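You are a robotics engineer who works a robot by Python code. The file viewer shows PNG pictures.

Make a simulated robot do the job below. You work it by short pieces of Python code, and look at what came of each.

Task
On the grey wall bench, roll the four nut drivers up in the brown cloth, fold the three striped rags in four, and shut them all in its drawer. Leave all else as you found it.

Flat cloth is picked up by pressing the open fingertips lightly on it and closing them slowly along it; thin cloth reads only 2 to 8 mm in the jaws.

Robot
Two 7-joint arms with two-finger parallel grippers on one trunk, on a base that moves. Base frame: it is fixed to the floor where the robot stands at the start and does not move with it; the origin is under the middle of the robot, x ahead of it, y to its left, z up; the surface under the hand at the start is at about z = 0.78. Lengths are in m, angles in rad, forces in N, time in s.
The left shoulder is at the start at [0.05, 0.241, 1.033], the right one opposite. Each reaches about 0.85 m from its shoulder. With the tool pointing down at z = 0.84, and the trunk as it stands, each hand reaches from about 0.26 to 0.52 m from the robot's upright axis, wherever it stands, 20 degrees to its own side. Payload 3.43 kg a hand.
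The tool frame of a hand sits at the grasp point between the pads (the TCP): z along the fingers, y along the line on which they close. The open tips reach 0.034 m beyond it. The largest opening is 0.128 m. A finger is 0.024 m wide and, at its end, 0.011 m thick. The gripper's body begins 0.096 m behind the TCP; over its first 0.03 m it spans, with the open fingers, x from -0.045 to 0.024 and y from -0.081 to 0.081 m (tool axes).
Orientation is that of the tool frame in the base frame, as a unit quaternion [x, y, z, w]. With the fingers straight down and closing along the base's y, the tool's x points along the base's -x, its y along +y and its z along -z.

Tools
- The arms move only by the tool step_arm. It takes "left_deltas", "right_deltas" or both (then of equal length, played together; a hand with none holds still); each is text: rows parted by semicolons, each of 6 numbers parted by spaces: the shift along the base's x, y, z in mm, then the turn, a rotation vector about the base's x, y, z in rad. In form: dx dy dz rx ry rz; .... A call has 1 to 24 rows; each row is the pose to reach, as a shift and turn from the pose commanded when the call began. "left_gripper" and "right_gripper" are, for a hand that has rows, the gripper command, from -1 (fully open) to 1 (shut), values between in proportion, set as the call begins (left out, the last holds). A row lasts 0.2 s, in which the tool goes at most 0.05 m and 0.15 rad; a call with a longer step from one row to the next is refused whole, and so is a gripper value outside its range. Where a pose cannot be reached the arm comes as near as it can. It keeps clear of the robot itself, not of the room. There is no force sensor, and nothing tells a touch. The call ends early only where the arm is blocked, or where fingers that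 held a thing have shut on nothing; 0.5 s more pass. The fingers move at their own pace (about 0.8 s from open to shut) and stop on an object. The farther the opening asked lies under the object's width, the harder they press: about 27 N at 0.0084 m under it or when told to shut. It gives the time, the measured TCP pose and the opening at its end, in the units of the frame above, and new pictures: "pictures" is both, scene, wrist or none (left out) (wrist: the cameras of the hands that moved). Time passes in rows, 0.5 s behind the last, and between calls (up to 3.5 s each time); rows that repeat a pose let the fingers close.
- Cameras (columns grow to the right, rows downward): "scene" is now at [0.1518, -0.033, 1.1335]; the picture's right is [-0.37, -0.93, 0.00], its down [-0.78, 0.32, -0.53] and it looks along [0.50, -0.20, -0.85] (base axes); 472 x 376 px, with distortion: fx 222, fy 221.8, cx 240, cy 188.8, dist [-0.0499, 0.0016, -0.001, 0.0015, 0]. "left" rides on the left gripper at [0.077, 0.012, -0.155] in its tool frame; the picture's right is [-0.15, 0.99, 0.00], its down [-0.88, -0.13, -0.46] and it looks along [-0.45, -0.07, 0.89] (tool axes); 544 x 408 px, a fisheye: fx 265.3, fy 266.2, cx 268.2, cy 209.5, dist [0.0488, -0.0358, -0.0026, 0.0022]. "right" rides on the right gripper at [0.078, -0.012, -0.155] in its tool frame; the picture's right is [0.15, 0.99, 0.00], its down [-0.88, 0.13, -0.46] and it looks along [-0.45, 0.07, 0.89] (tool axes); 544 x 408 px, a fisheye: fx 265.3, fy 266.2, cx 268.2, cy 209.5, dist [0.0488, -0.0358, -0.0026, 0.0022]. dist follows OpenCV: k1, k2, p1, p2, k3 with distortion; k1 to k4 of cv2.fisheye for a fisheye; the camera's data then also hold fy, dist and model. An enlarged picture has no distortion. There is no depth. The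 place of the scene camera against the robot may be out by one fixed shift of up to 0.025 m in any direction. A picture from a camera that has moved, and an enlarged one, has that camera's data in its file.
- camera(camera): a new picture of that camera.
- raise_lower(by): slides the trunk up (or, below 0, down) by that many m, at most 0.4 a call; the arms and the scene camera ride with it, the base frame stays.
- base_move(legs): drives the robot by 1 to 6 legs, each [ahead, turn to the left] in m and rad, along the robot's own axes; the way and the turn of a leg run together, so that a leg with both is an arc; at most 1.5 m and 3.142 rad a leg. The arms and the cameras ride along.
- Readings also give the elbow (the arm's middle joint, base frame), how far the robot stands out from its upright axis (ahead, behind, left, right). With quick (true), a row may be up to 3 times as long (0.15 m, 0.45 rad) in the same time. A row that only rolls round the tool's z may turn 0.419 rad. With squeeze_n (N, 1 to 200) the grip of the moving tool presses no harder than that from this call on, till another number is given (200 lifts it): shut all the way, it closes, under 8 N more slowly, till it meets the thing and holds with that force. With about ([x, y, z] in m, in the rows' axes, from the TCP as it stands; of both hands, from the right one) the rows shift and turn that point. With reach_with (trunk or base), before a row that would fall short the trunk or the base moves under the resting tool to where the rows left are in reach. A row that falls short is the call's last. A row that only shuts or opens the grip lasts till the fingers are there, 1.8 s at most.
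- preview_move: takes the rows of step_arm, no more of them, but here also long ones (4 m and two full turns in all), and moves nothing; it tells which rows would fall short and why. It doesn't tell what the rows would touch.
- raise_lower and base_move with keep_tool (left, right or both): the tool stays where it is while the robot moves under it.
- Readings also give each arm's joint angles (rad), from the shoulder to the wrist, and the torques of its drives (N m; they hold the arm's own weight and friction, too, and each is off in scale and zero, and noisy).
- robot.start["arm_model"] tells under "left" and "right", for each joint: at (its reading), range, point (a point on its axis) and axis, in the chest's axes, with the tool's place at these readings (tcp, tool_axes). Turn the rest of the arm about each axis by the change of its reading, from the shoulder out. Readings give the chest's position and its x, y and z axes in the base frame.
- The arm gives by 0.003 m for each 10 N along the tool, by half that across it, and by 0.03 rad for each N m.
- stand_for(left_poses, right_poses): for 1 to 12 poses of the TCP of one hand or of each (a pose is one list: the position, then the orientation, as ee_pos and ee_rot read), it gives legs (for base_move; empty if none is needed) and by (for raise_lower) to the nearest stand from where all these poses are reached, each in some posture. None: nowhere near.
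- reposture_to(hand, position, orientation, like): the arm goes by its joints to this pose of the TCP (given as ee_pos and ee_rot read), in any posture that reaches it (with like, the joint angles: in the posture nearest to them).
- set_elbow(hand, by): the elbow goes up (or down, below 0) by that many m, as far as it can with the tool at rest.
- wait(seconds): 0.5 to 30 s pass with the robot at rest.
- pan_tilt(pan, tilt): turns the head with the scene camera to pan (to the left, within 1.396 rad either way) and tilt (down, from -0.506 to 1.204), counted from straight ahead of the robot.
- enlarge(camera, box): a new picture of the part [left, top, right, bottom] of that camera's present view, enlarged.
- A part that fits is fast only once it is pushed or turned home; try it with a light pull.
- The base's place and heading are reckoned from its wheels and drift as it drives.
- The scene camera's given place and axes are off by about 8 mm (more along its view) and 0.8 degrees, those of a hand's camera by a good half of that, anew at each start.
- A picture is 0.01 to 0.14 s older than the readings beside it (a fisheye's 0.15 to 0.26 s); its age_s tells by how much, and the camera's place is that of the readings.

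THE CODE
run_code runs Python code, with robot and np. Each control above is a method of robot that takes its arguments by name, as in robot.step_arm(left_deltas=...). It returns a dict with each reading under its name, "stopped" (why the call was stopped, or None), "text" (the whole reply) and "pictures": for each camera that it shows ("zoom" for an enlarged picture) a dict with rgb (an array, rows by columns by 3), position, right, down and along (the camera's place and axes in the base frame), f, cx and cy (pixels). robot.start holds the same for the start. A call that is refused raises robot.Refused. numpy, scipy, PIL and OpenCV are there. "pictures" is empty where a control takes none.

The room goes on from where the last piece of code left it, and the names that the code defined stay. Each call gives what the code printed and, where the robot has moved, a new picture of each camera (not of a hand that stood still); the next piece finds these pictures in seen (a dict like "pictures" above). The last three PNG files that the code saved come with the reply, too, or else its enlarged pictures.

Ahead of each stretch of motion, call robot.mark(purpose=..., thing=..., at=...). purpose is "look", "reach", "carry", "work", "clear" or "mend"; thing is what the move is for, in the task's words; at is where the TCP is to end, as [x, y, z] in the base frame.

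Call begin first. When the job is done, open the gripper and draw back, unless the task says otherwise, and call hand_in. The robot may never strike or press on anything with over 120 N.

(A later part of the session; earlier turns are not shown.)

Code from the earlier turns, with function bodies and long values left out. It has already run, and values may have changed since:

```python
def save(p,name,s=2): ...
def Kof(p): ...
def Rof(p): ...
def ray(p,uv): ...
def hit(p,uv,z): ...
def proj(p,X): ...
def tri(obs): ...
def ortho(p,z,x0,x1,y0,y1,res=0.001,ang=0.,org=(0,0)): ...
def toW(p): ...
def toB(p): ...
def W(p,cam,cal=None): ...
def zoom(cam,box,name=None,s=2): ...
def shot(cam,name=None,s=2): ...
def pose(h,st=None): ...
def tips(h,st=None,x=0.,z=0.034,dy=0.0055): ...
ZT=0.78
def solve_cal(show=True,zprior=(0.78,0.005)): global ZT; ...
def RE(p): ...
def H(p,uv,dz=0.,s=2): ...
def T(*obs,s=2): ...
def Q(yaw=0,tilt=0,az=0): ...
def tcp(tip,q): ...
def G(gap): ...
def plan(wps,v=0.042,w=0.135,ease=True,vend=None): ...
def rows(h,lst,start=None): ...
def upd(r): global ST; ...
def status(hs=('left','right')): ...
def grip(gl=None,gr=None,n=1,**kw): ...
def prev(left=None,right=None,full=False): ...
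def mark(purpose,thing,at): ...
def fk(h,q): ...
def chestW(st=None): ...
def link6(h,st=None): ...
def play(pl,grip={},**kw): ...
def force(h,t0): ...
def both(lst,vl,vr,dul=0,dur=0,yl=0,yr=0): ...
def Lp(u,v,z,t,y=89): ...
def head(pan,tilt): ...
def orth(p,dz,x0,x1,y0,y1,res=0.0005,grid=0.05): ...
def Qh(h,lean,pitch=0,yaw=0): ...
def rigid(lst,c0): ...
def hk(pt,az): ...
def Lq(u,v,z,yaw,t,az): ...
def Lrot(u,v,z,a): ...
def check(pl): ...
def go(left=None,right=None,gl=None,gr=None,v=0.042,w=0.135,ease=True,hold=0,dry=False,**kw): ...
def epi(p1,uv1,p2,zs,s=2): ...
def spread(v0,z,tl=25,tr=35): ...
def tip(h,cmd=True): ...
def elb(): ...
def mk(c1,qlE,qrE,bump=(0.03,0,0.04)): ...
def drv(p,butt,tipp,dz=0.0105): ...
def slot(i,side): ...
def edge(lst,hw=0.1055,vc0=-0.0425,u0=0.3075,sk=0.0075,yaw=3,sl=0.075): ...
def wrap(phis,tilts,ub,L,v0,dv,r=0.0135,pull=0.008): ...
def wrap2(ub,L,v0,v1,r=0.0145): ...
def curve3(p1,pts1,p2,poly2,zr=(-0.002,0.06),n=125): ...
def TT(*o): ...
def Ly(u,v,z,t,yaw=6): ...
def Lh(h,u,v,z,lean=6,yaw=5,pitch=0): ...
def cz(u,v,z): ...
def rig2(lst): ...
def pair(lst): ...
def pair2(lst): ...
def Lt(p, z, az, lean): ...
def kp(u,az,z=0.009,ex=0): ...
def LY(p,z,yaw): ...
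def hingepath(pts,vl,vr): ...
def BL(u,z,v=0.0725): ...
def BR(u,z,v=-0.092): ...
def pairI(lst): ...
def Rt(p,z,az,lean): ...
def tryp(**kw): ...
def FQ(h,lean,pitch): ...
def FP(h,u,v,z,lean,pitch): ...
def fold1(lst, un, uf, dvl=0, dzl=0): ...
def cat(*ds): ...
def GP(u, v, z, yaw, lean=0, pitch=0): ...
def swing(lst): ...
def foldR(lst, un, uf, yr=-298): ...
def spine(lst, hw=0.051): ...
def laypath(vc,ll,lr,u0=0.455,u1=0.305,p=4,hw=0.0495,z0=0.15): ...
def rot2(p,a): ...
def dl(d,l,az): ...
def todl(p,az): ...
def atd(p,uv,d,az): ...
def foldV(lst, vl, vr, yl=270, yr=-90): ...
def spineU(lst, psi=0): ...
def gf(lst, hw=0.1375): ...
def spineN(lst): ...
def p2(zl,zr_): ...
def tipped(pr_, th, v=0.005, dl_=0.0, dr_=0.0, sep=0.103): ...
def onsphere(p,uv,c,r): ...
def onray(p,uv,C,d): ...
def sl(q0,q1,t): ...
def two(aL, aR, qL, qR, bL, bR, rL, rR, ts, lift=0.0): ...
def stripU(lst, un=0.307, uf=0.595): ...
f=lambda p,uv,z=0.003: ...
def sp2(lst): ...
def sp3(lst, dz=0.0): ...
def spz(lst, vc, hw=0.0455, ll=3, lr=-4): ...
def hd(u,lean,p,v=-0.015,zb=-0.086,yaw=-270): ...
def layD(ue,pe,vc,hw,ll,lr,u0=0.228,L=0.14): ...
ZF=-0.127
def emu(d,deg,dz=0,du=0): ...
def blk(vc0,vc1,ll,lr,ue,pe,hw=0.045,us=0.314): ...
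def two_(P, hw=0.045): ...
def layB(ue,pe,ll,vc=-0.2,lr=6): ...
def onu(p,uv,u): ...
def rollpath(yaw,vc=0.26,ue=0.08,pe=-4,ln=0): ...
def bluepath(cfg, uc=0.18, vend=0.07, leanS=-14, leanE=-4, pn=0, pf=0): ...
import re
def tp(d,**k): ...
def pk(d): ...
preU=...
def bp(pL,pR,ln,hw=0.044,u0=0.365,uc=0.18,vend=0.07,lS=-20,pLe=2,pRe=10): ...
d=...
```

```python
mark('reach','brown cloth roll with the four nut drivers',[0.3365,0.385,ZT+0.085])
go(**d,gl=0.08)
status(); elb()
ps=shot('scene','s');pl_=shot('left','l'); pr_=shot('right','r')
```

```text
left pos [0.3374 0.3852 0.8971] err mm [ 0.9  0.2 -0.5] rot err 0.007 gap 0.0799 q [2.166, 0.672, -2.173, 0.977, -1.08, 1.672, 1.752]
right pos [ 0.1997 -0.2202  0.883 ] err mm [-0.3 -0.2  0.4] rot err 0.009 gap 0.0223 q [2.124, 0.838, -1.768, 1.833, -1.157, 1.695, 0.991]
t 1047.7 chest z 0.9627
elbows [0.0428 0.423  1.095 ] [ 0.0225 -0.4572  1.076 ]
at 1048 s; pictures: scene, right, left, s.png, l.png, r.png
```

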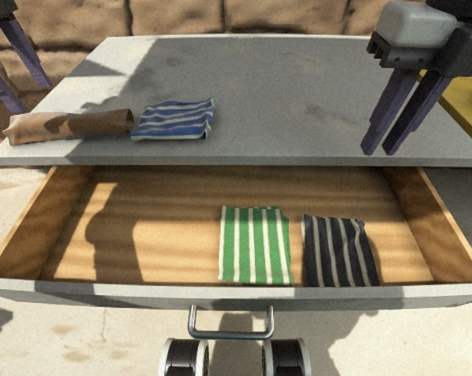

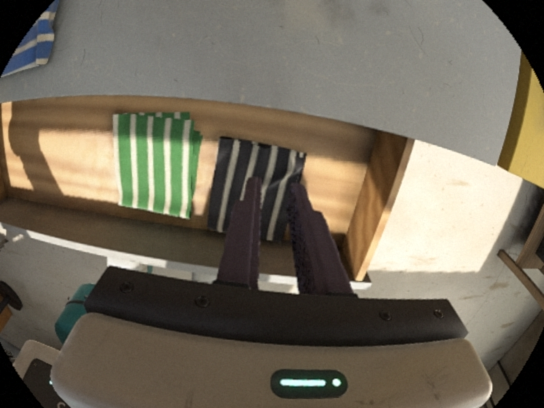

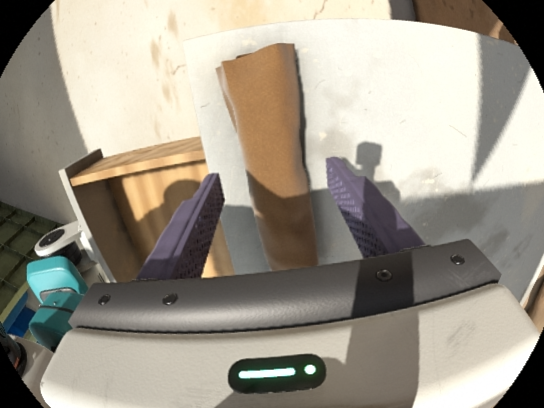

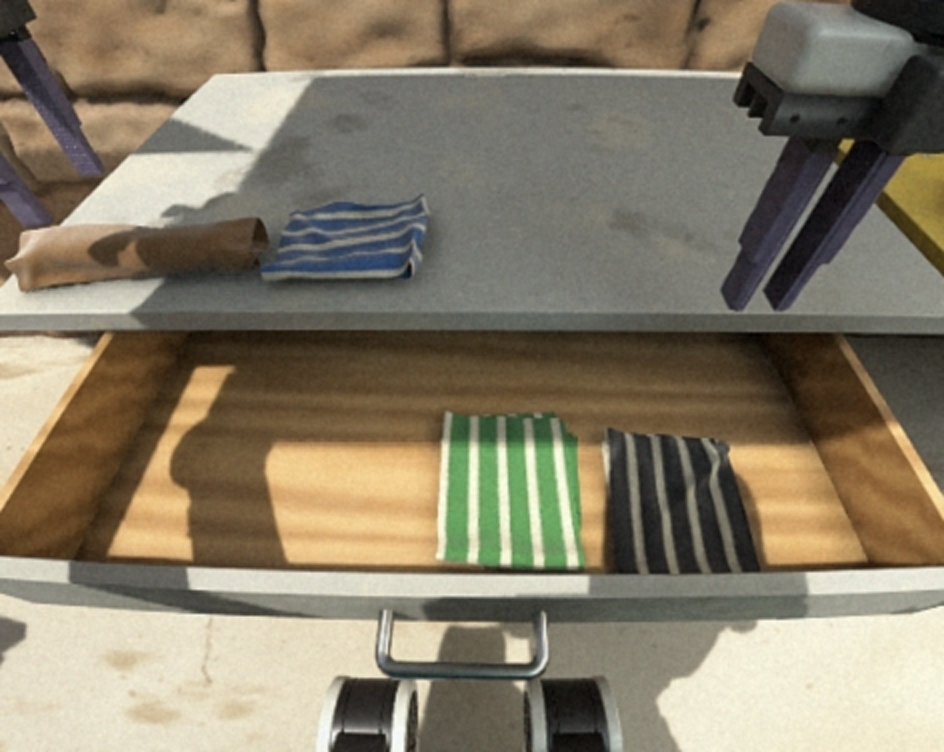

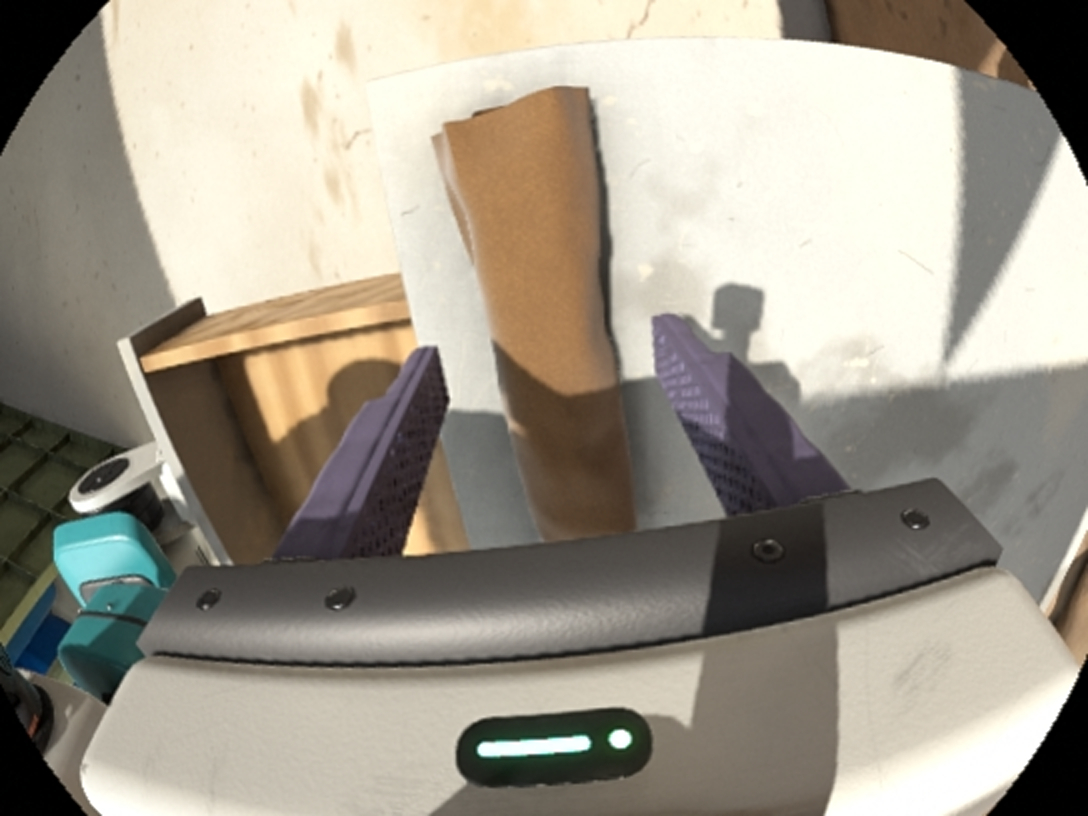

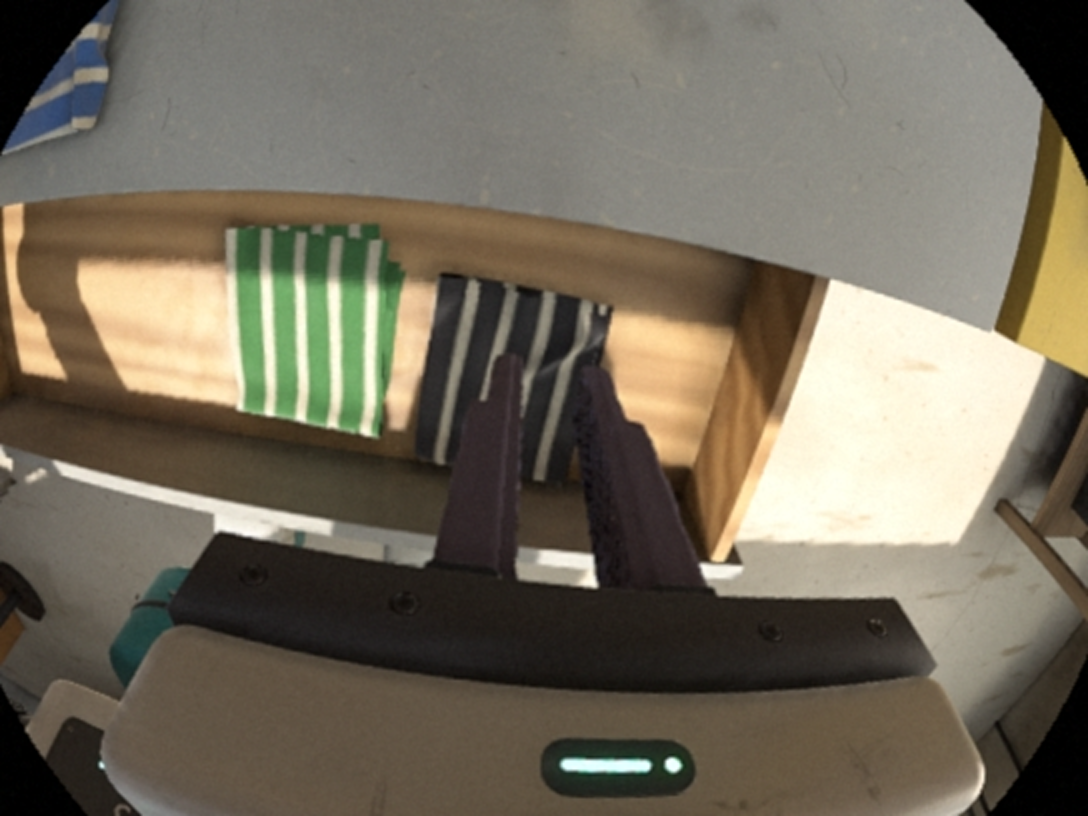

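```python
print('left end tri',TT((pl_,(443,124)),(ps,(3,264))), TT((pl_,(431,137)),(ps,(20,289))))
for z in (0.012,0.02,0.03):
    print(z,'near',[f(pl_,uv,z) for uv in [(474,260),(493,340),(510,430),(538,535)]],'far',[f(pl_,uv,z) for uv in [(587,88),(600,250),(607,340),(624,410),(633,525)]])
print('scene near bottom',[f(ps,uv,0.002) for uv in [(20,289),(80,284),(150,277),(220,274),(258,273)]])
zl=zoom('left',[190,20,350,280],'l')
```

```text
left end tri (array([0.3049, 0.4803, 0.0321]), array([0.4, 0.4])) (array([0.2949, 0.4769, 0.0062]), array([0.7, 0.7]))
0.012 near [array([0.3049, 0.4144]), array([0.3067, 0.3719]), array([0.3065, 0.3187]), array([0.3108, 0.2418])] far [array([0.3702, 0.4882]), array([0.3664, 0.4102]), array([0.3649, 0.3634]), array([0.3705, 0.3218]), array([0.371 , 0.2403])]
0.02 near [array([0.306 , 0.4157]), array([0.3079, 0.3745]), array([0.3076, 0.323 ]), array([0.3118, 0.2485])] far [array([0.3694, 0.4873]), array([0.3657, 0.4116]), array([0.3643, 0.3663]), array([0.3697, 0.326 ]), array([0.3701, 0.247 ])]
0.03 near [array([0.3075, 0.4173]), array([0.3093, 0.3778]), array([0.309 , 0.3283]), array([0.313 , 0.2568])] far [array([0.3683, 0.4861]), array([0.3647, 0.4134]), array([0.3634, 0.3699]), array([0.3686, 0.3312]), array([0.3691, 0.2554])]
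scene near bottom [array([0.3002, 0.4833]), array([0.3058, 0.4143]), array([0.3145, 0.3379]), array([0.3172, 0.2609]), array([0.3177, 0.2197])]
at 1048 s; pictures: l.png
```

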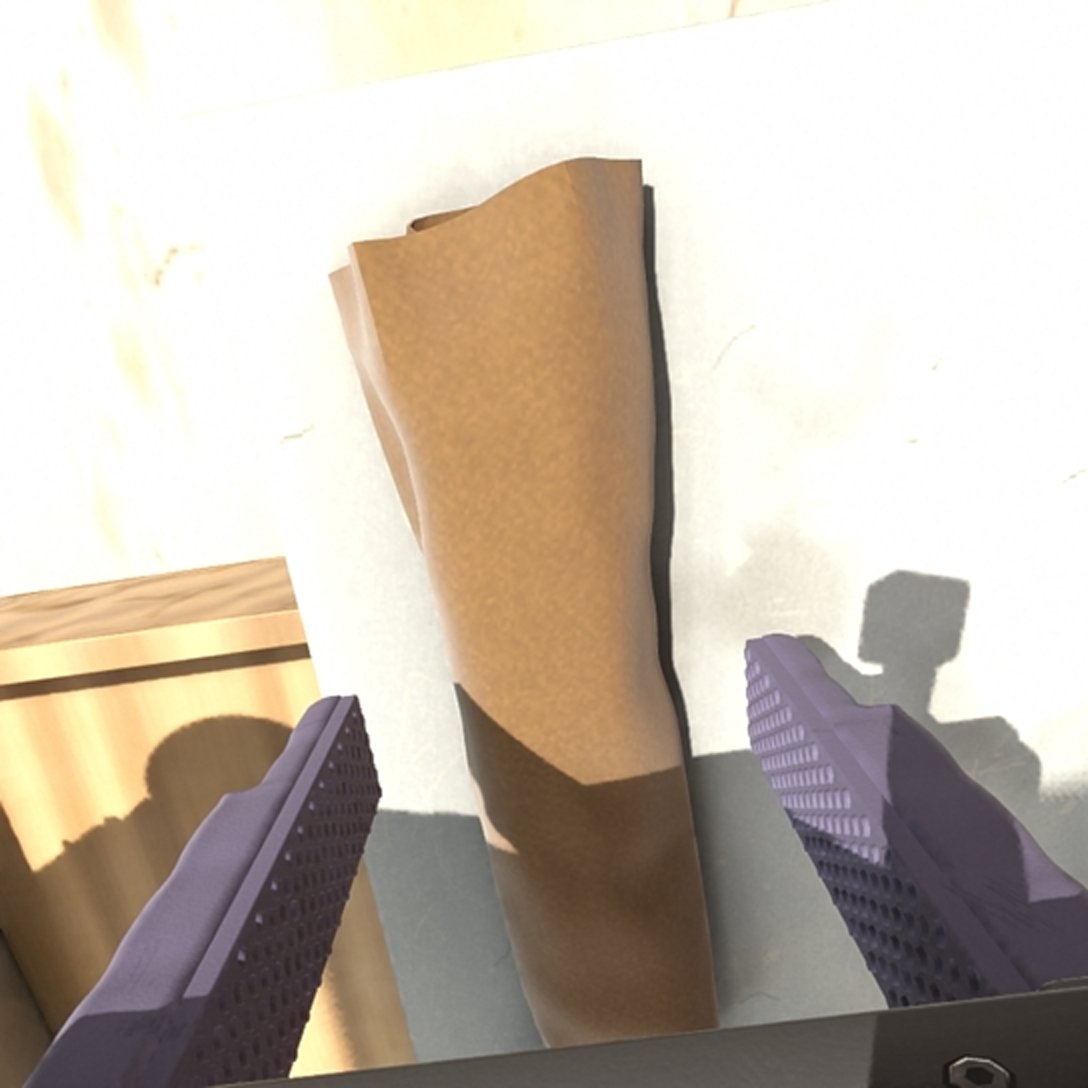

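```python
mark('reach','brown cloth roll with the four nut drivers',[0.336,0.384,ZT+0.006])
go(left=[GP(0.3355,0.384,0.03,270,0,0),GP(0.3355,0.384,0.006,270,0,0)],v=[0.035,0.018])
mark('work','brown cloth roll with the four nut drivers',[0.336,0.384,ZT+0.006])
grip(gl=0.036,squeeze_n=7,n=8)
status(['left'])
pl_=shot('left','l'); zs=zoom('scene',[0,70,150,170],'s')
```

```text
left pos [0.3363 0.3843 0.8188] err mm [0.8 0.3 0.2] rot err 0.003 gap 0.0461 q [2.049, 0.764, -2.135, 1.14, -1.173, 1.518, 1.834]
t 1053.0 chest z 0.9627
at 1053 s; pictures: scene, left, l.png, s.png
```

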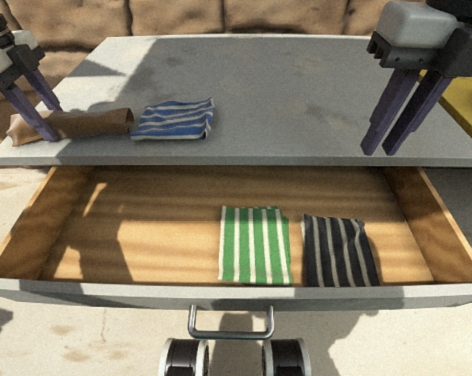

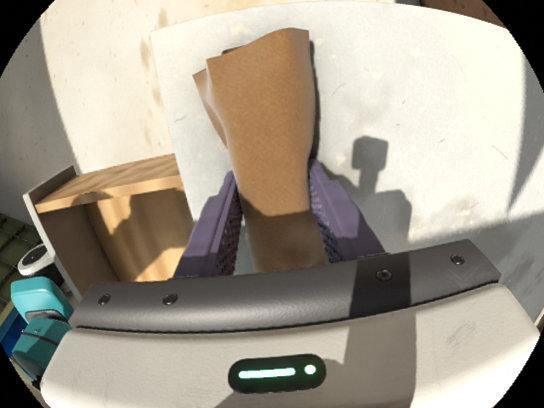

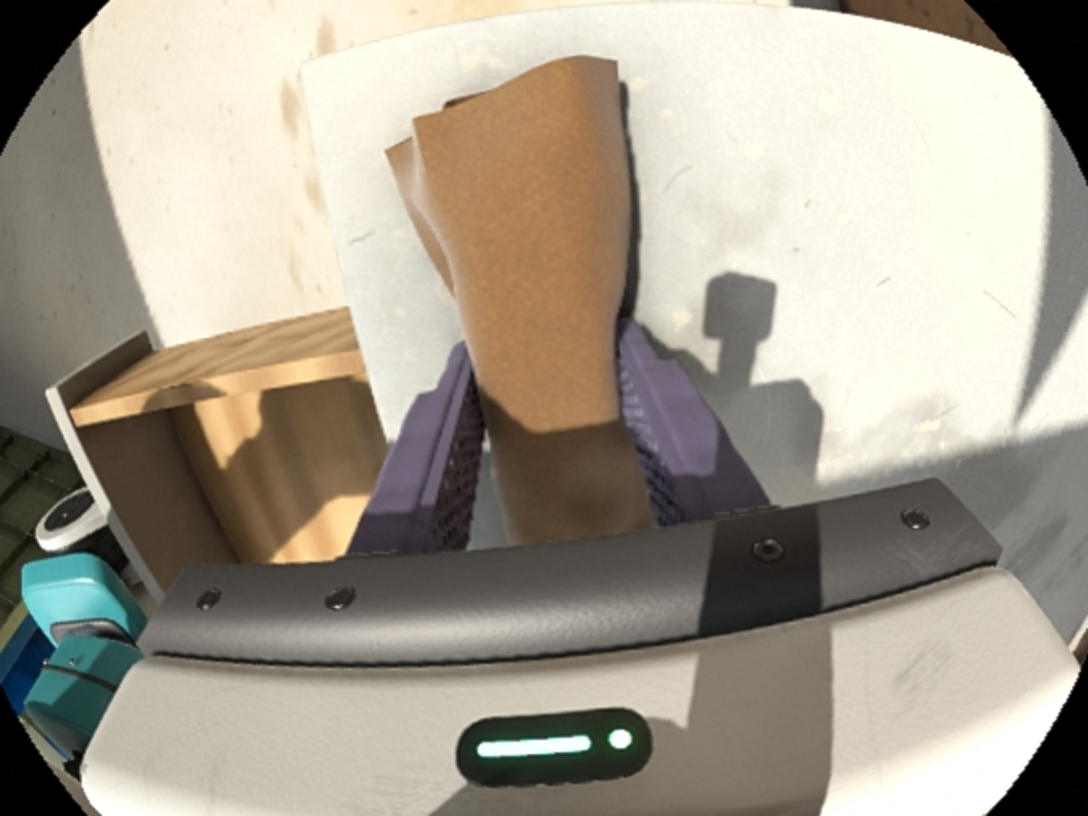

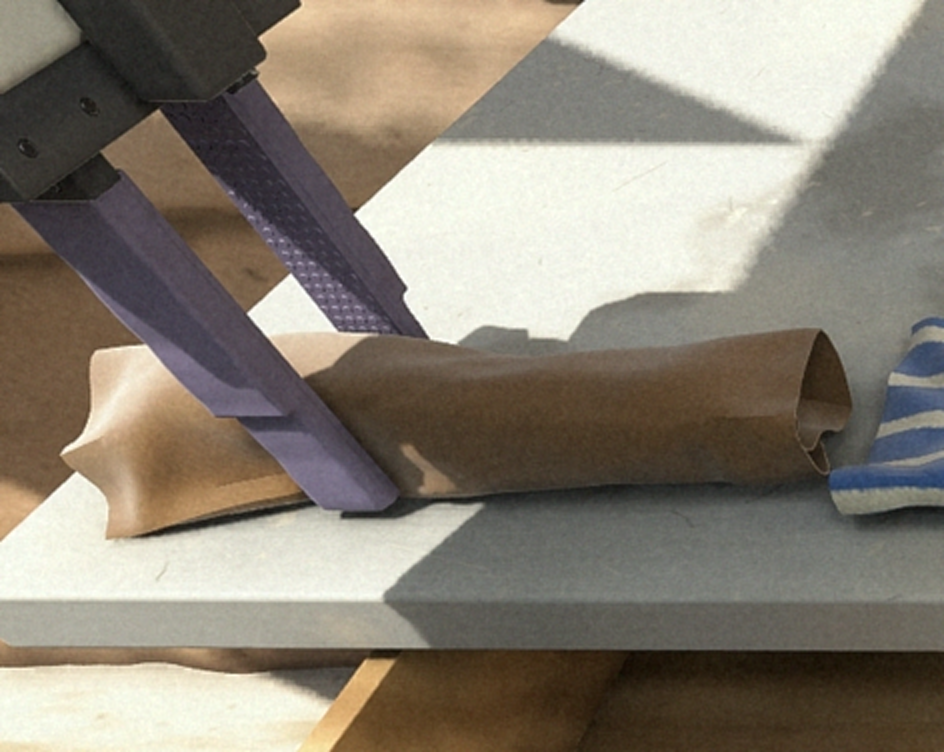

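```python
print('left wall inner top',[f(pl_,uv,-0.03) for uv in [(80,423),(220,397),(362,376)]],'outer',[f(pl_,uv,-0.03) for uv in [(72,405),(360,350)]])
mark('carry','brown cloth roll with the four nut drivers',[0.33,0.384,ZT+0.085])
grip(gl=0.03,squeeze_n=9,n=3)
status(['left'])
go(left=[GP(0.3355,0.384,0.02,270,0,0),GP(0.333,0.384,0.085,270,0,0)],v=[0.006,0.016])
status(['left'])
pl_=shot('left','l'); zs=zoom('scene',[0,40,160,170],'s'); ps=shot('scene','s2')
```

```text
left wall inner top [array([0.0436, 0.3809]), array([0.1647, 0.3783]), array([0.2469, 0.3759])] outer [array([0.0434, 0.3935]), array([0.2495, 0.3885])]
left pos [0.3363 0.3843 0.8191] err mm [0.8 0.3 0.5] rot err 0.003 gap 0.0457 q [2.049, 0.764, -2.135, 1.14, -1.173, 1.518, 1.836]
t 1054.2 chest z 0.9627
left pos [0.3342 0.3843 0.8978] err mm [1.2 0.3 0.2] rot err 0.002 gap 0.0428 q [2.145, 0.705, -2.089, 1.014, -1.145, 1.693, 1.789]
t 1056.5 chest z 0.9627
at 1058 s; pictures: scene, left, l.png, s.png, s2.png
```

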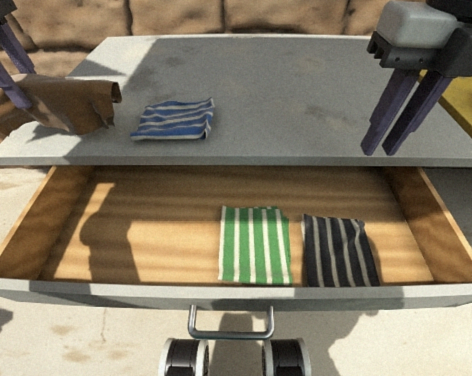

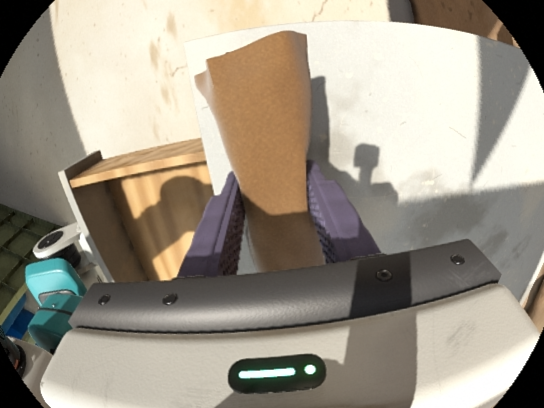

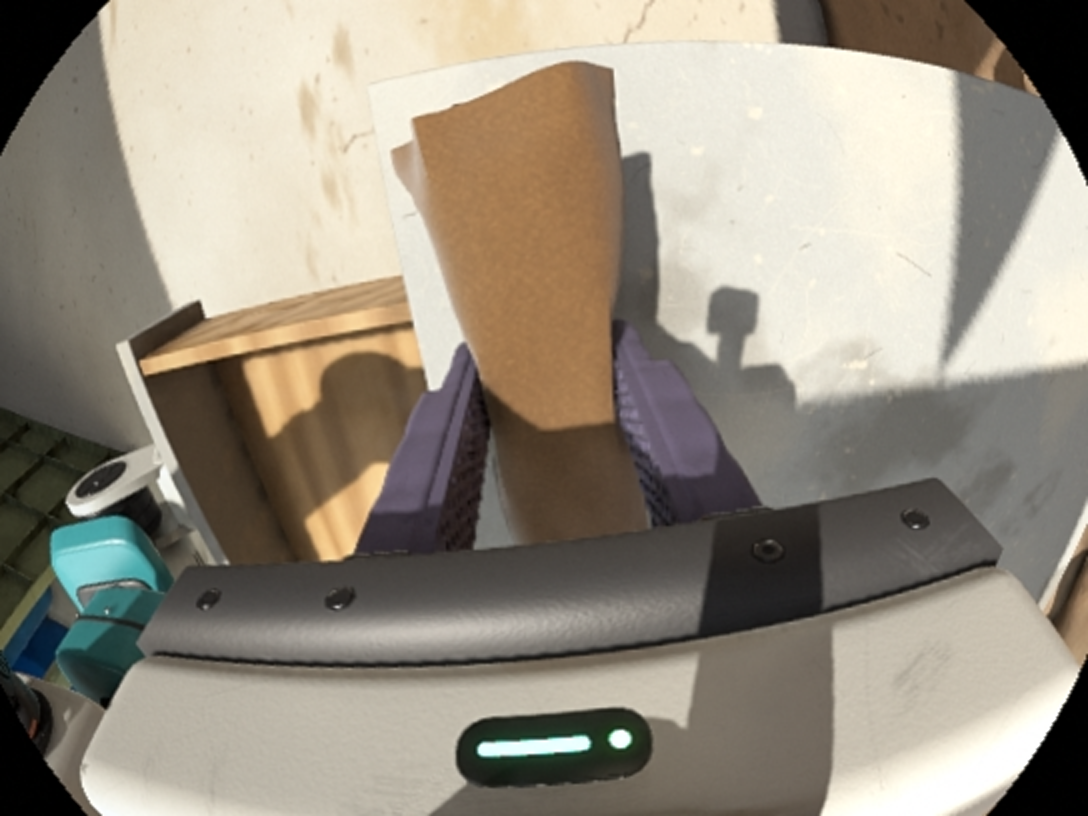

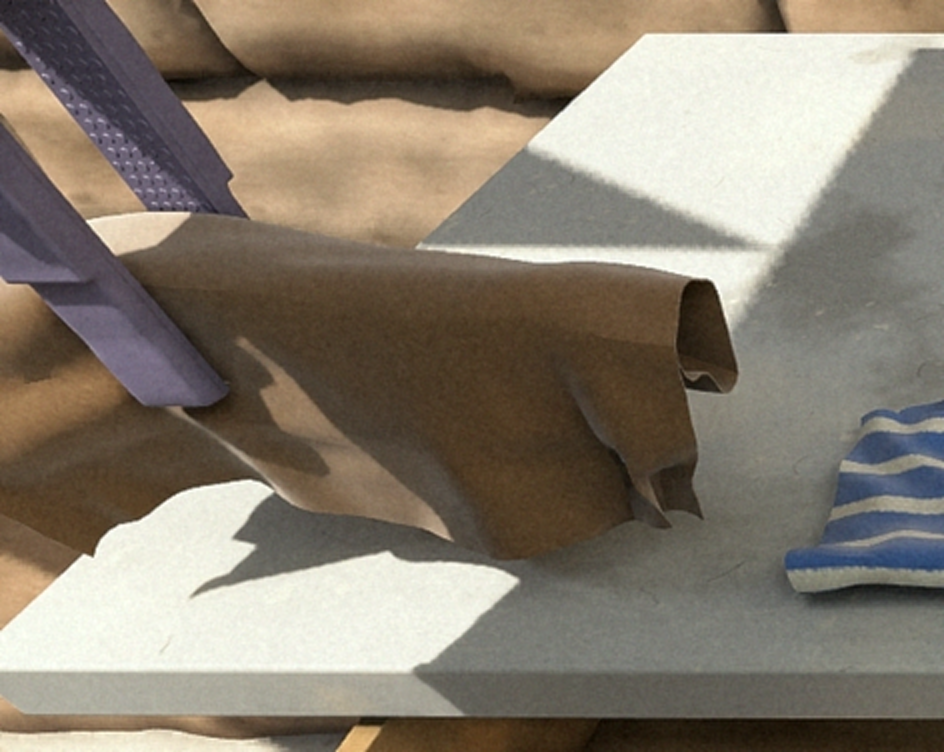

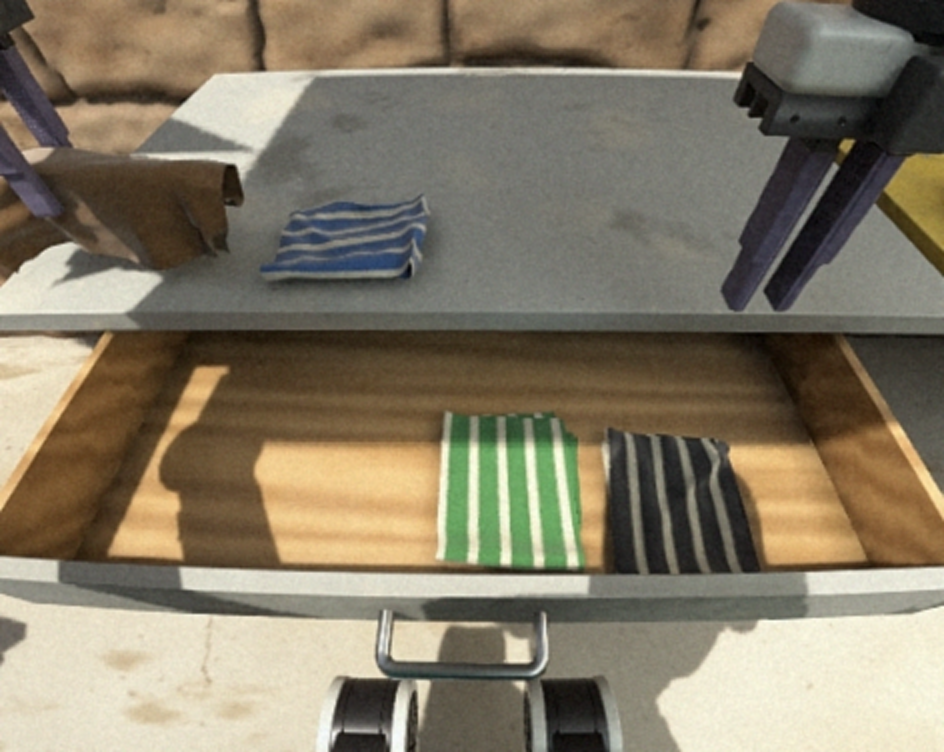

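```python
VH=0.257
d=dict(left=[GP(0.26,0.32,0.088,270,0,0),GP(0.205,VH+0.004,0.065,270,0,0),GP(0.2,VH,0.01,270,0,0),GP(0.203,VH,ZF+0.078,270,0,0)],
       right=[GP(0.205,-0.21,0.075,-140,0,0),GP(0.21,-0.2,0.08,-105,0,2),GP(0.215,-0.19,0.08,-80,0,4),GP(0.22,-0.18,0.08,-55,0,6)])
print(tp(d,v=0.022))
mark('carry','brown cloth roll with the four nut drivers',[0.203,VH,ZT+ZF+0.078])
go(**d,v=0.022)
status()
pl_=shot('left','l'); zs=zoom('scene',[20,110,230,290],'s')
```

```text
OK
left pos [0.2042 0.2574 0.7636] err mm [1.2 0.4 0. ] rot err 0.003 gap 0.041 q [2.154, 0.89, -2.182, 1.934, -1.276, 1.328, 2.463]
right pos [ 0.2155 -0.1804  0.893 ] err mm [-0.9 -0.4  0.6] rot err 0.010 gap 0.0223 q [1.986, 0.75, -1.55, 1.841, -1.295, 1.737, -1.054]
t 1065.8 chest z 0.9618
at 1066 s; pictures: scene, right, left, l.png, s.png
```

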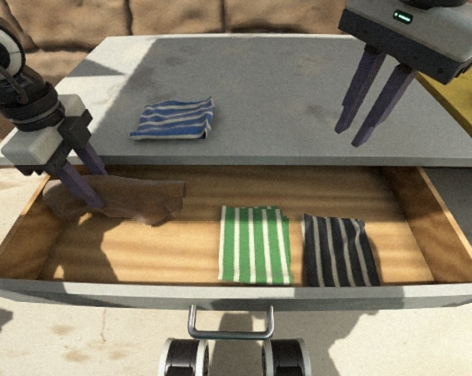

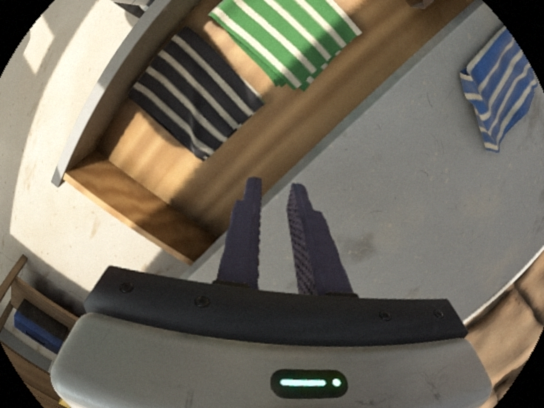

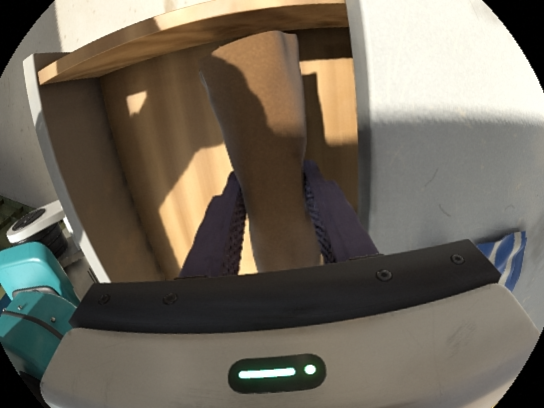

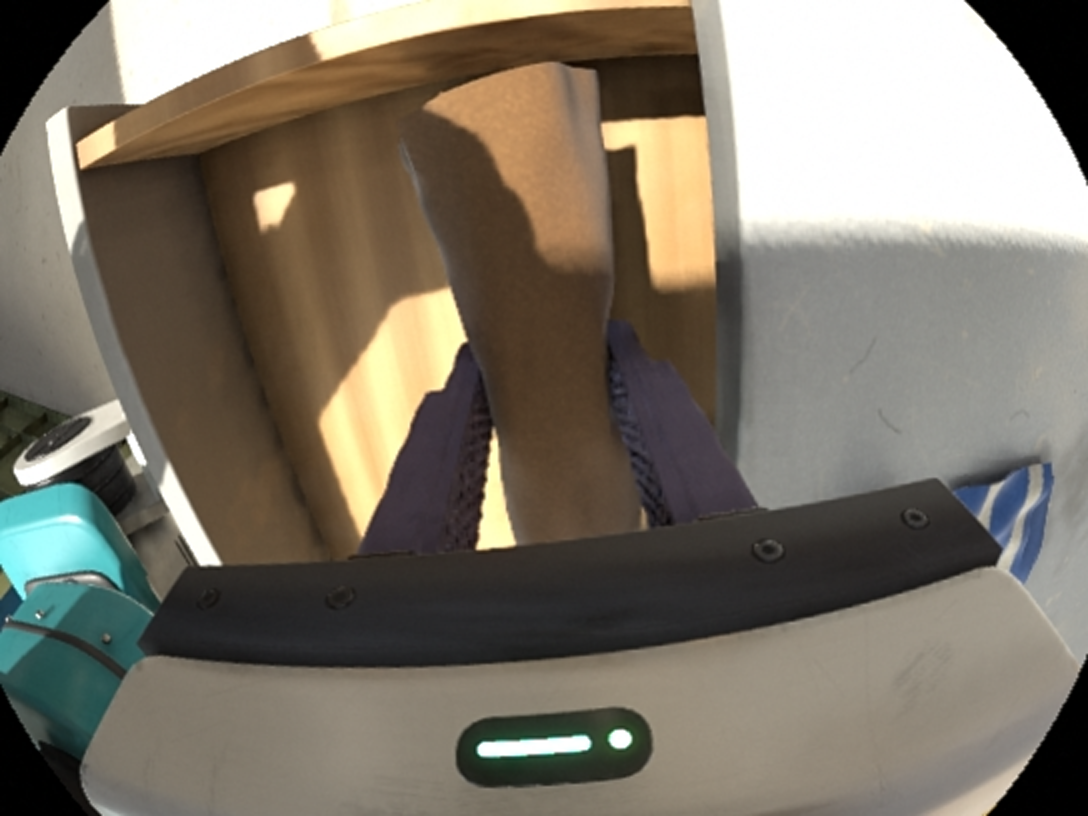

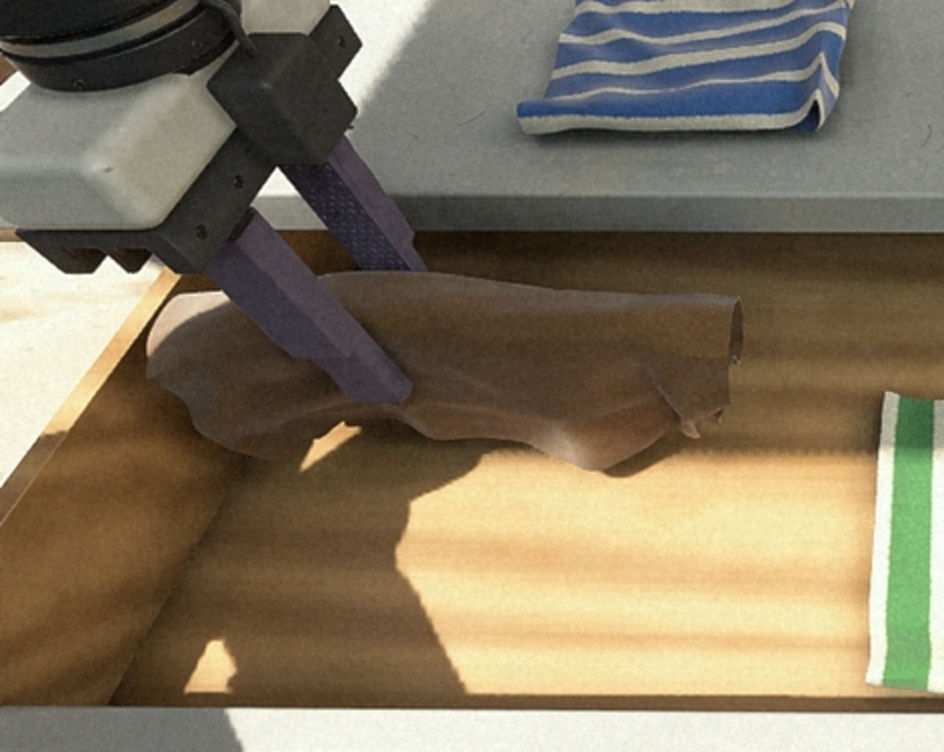

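```python
P=[(0.2,0.062,0),(0.18,0.050,0),(0.15,0.039,0),(0.12,0.027,0),(0.096,0.018,-1),(0.083,0.014,-2)]
d=dict(left=[GP(u,VH,ZF+z,270,0,p) for u,z,p in P])
print(tp(d,v=0.014))
mark('carry','brown cloth roll with the four nut drivers',[0.083,VH,ZT+ZF+0.014])
go(**d,v=0.014)
status(['left'])
pl_=shot('left','l'); zs=zoom('scene',[10,160,230,320],'s')
```

```text
OK
left pos [0.0863 0.2568 0.7016] err mm [ 2.2 -0.2  2. ] rot err 0.006 gap 0.0407 q [2.016, 1.138, -2.166, 2.368, -1.548, 1.319, 2.738]
t 1073.5 chest z 0.9624
at 1074 s; pictures: scene, left, l.png, s.png
```

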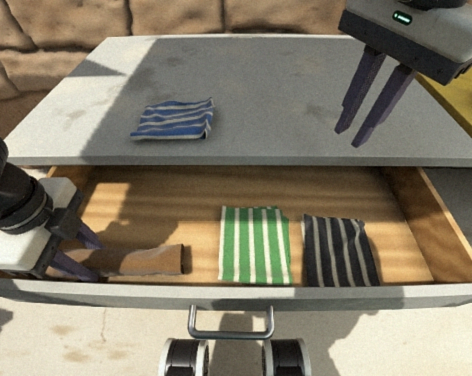

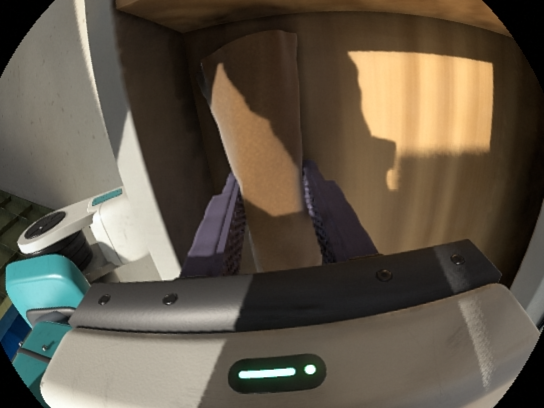

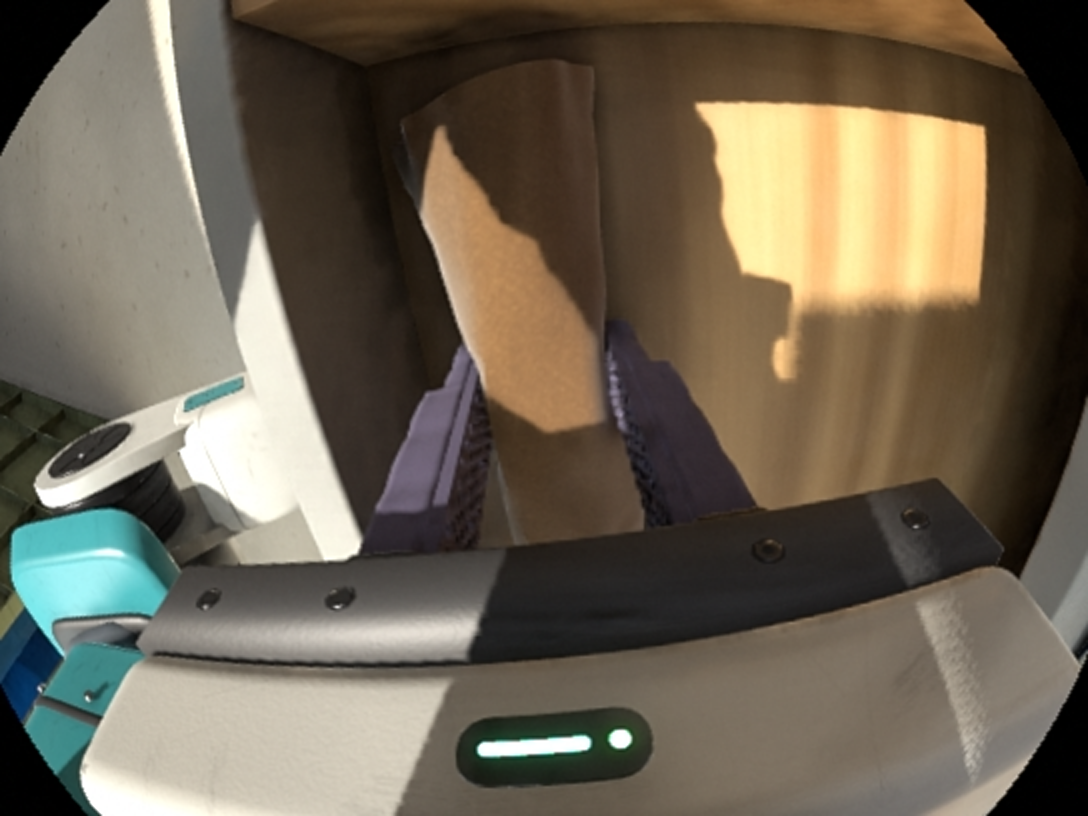

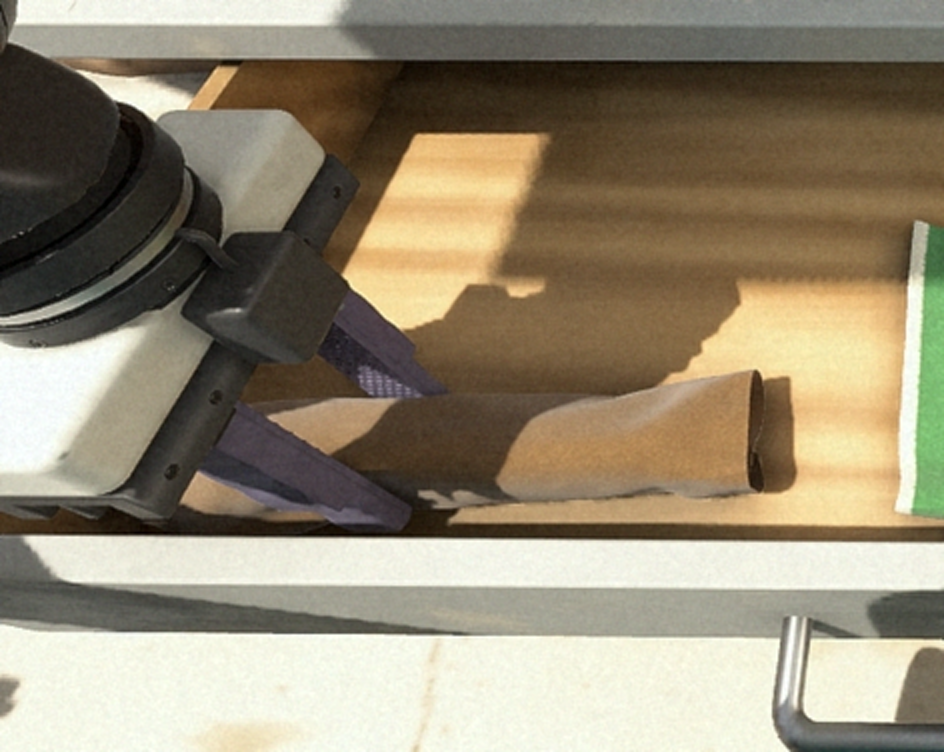

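```python
for z in (0.02,0.035,0.045):
    print(z,[f(zs,uv,ZF+z) for uv in [(752,372),(620,394),(450,395),(760,492),(600,497)]],'|',[f(pl_,uv,ZF+z) for uv in [(594,66),(402,122),(604,300),(642,520),(515,540)]])
z2=zoom('scene',[140,225,205,290],'s'); z3=zoom('left',[170,10,330,150],'l')
```

```text
0.02 [array([0.1277, 0.1009]), array([0.1165, 0.1631]), array([0.1161, 0.2456]), array([0.0702, 0.0878]), array([0.0681, 0.1597])] | [array([0.1131, 0.3578]), array([0.0482, 0.3497]), array([0.1069, 0.2778]), array([0.1152, 0.1787]), array([0.058 , 0.1748])]
0.035 [array([0.1211, 0.0965]), array([0.1103, 0.1565]), array([0.11  , 0.2359]), array([0.0658, 0.084 ]), array([0.0637, 0.1531])] | [array([0.1116, 0.3553]), array([0.0521, 0.348 ]), array([0.1059, 0.282 ]), array([0.1136, 0.191 ]), array([0.0611, 0.1874])]
0.045 [array([0.1167, 0.0937]), array([0.1062, 0.152 ]), array([0.1059, 0.2294]), array([0.0628, 0.0814]), array([0.0608, 0.1488])] | [array([0.1107, 0.3537]), array([0.0546, 0.3468]), array([0.1053, 0.2847]), array([0.1125, 0.1992]), array([0.0631, 0.1958])]
at 1079 s; pictures: s.png, l.png
```

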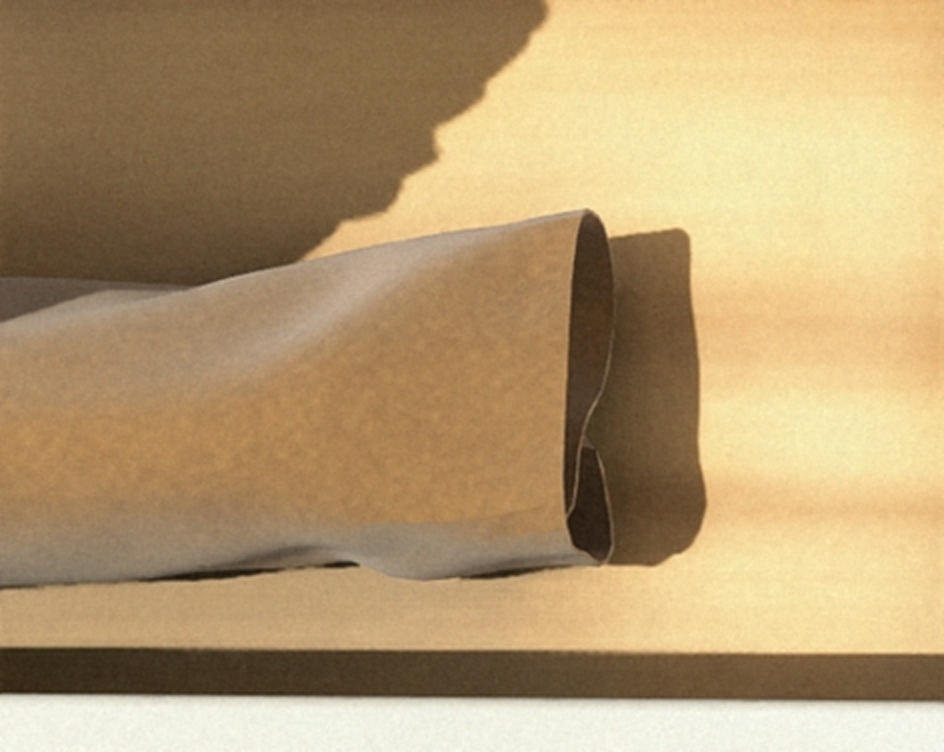

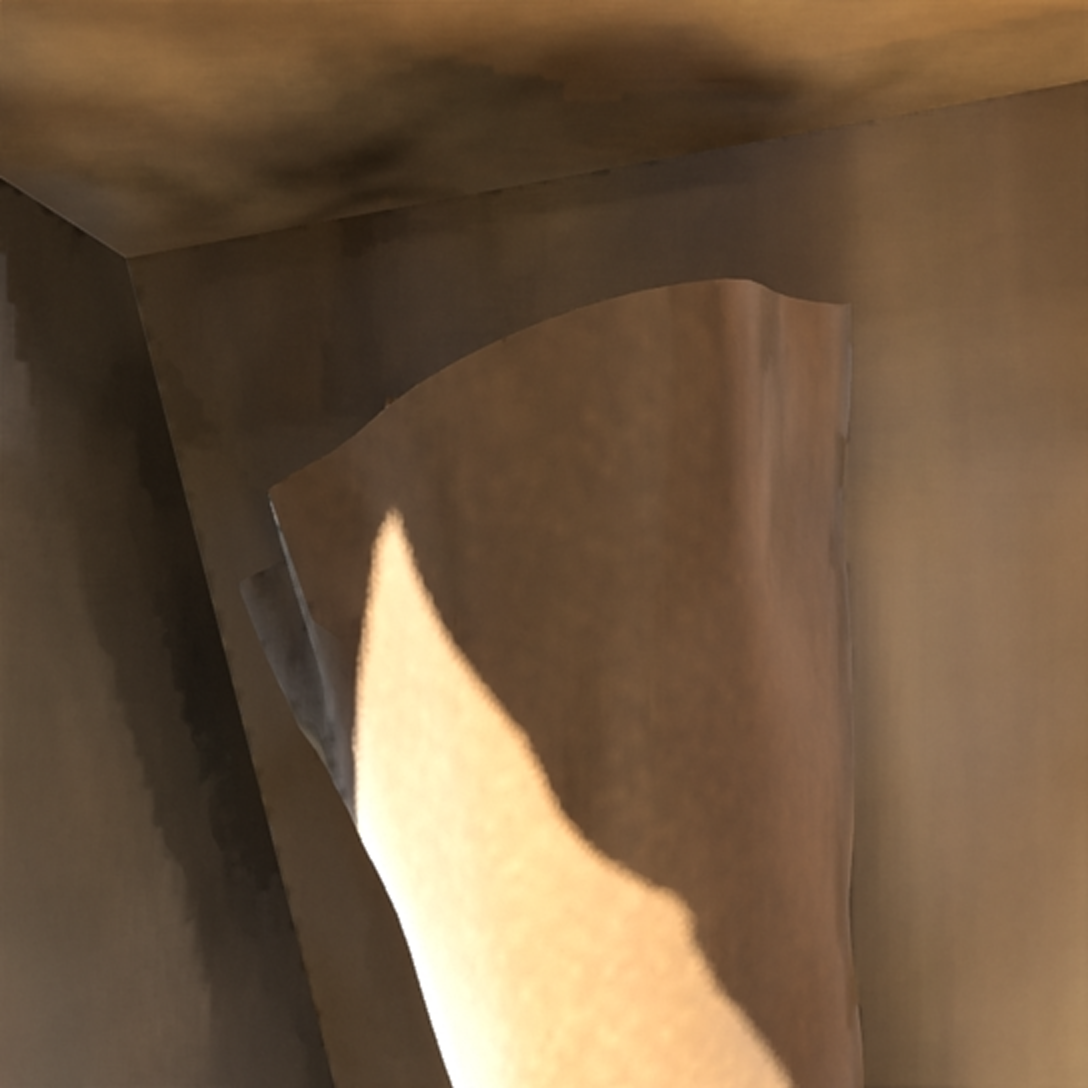

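```python
mark('carry','brown cloth roll with the four nut drivers',[0.081,VH,ZT+ZF+0.014])
go(left=[GP(0.081,VH,ZF+0.0145,264.5,0,-2)],v=0.01,w=0.035)
status(['left'])
mark('clear','brown cloth roll with the four nut drivers',[0.081,VH,ZT+ZF+0.014])
grip(gl=0.048,squeeze_n=5,n=5)
status(['left'])
pl_=shot('left','l'); zs=zoom('scene',[10,160,230,320],'s')
```

```text
left pos [0.0838 0.257  0.7015] err mm [1.7 0.  1.4] rot err 0.009 gap 0.0407 q [2.012, 1.14, -2.162, 2.377, -1.552, 1.326, 2.655]
t 1079.9 chest z 0.9624
left pos [0.0829 0.2569 0.7004] err mm [ 0.7 -0.1  0.3] rot err 0.006 gap 0.0479 q [2.009, 1.141, -2.164, 2.381, -1.557, 1.325, 2.649]
t 1081.3 chest z 0.9624
at 1081 s; pictures: scene, left, l.png, s.png
```

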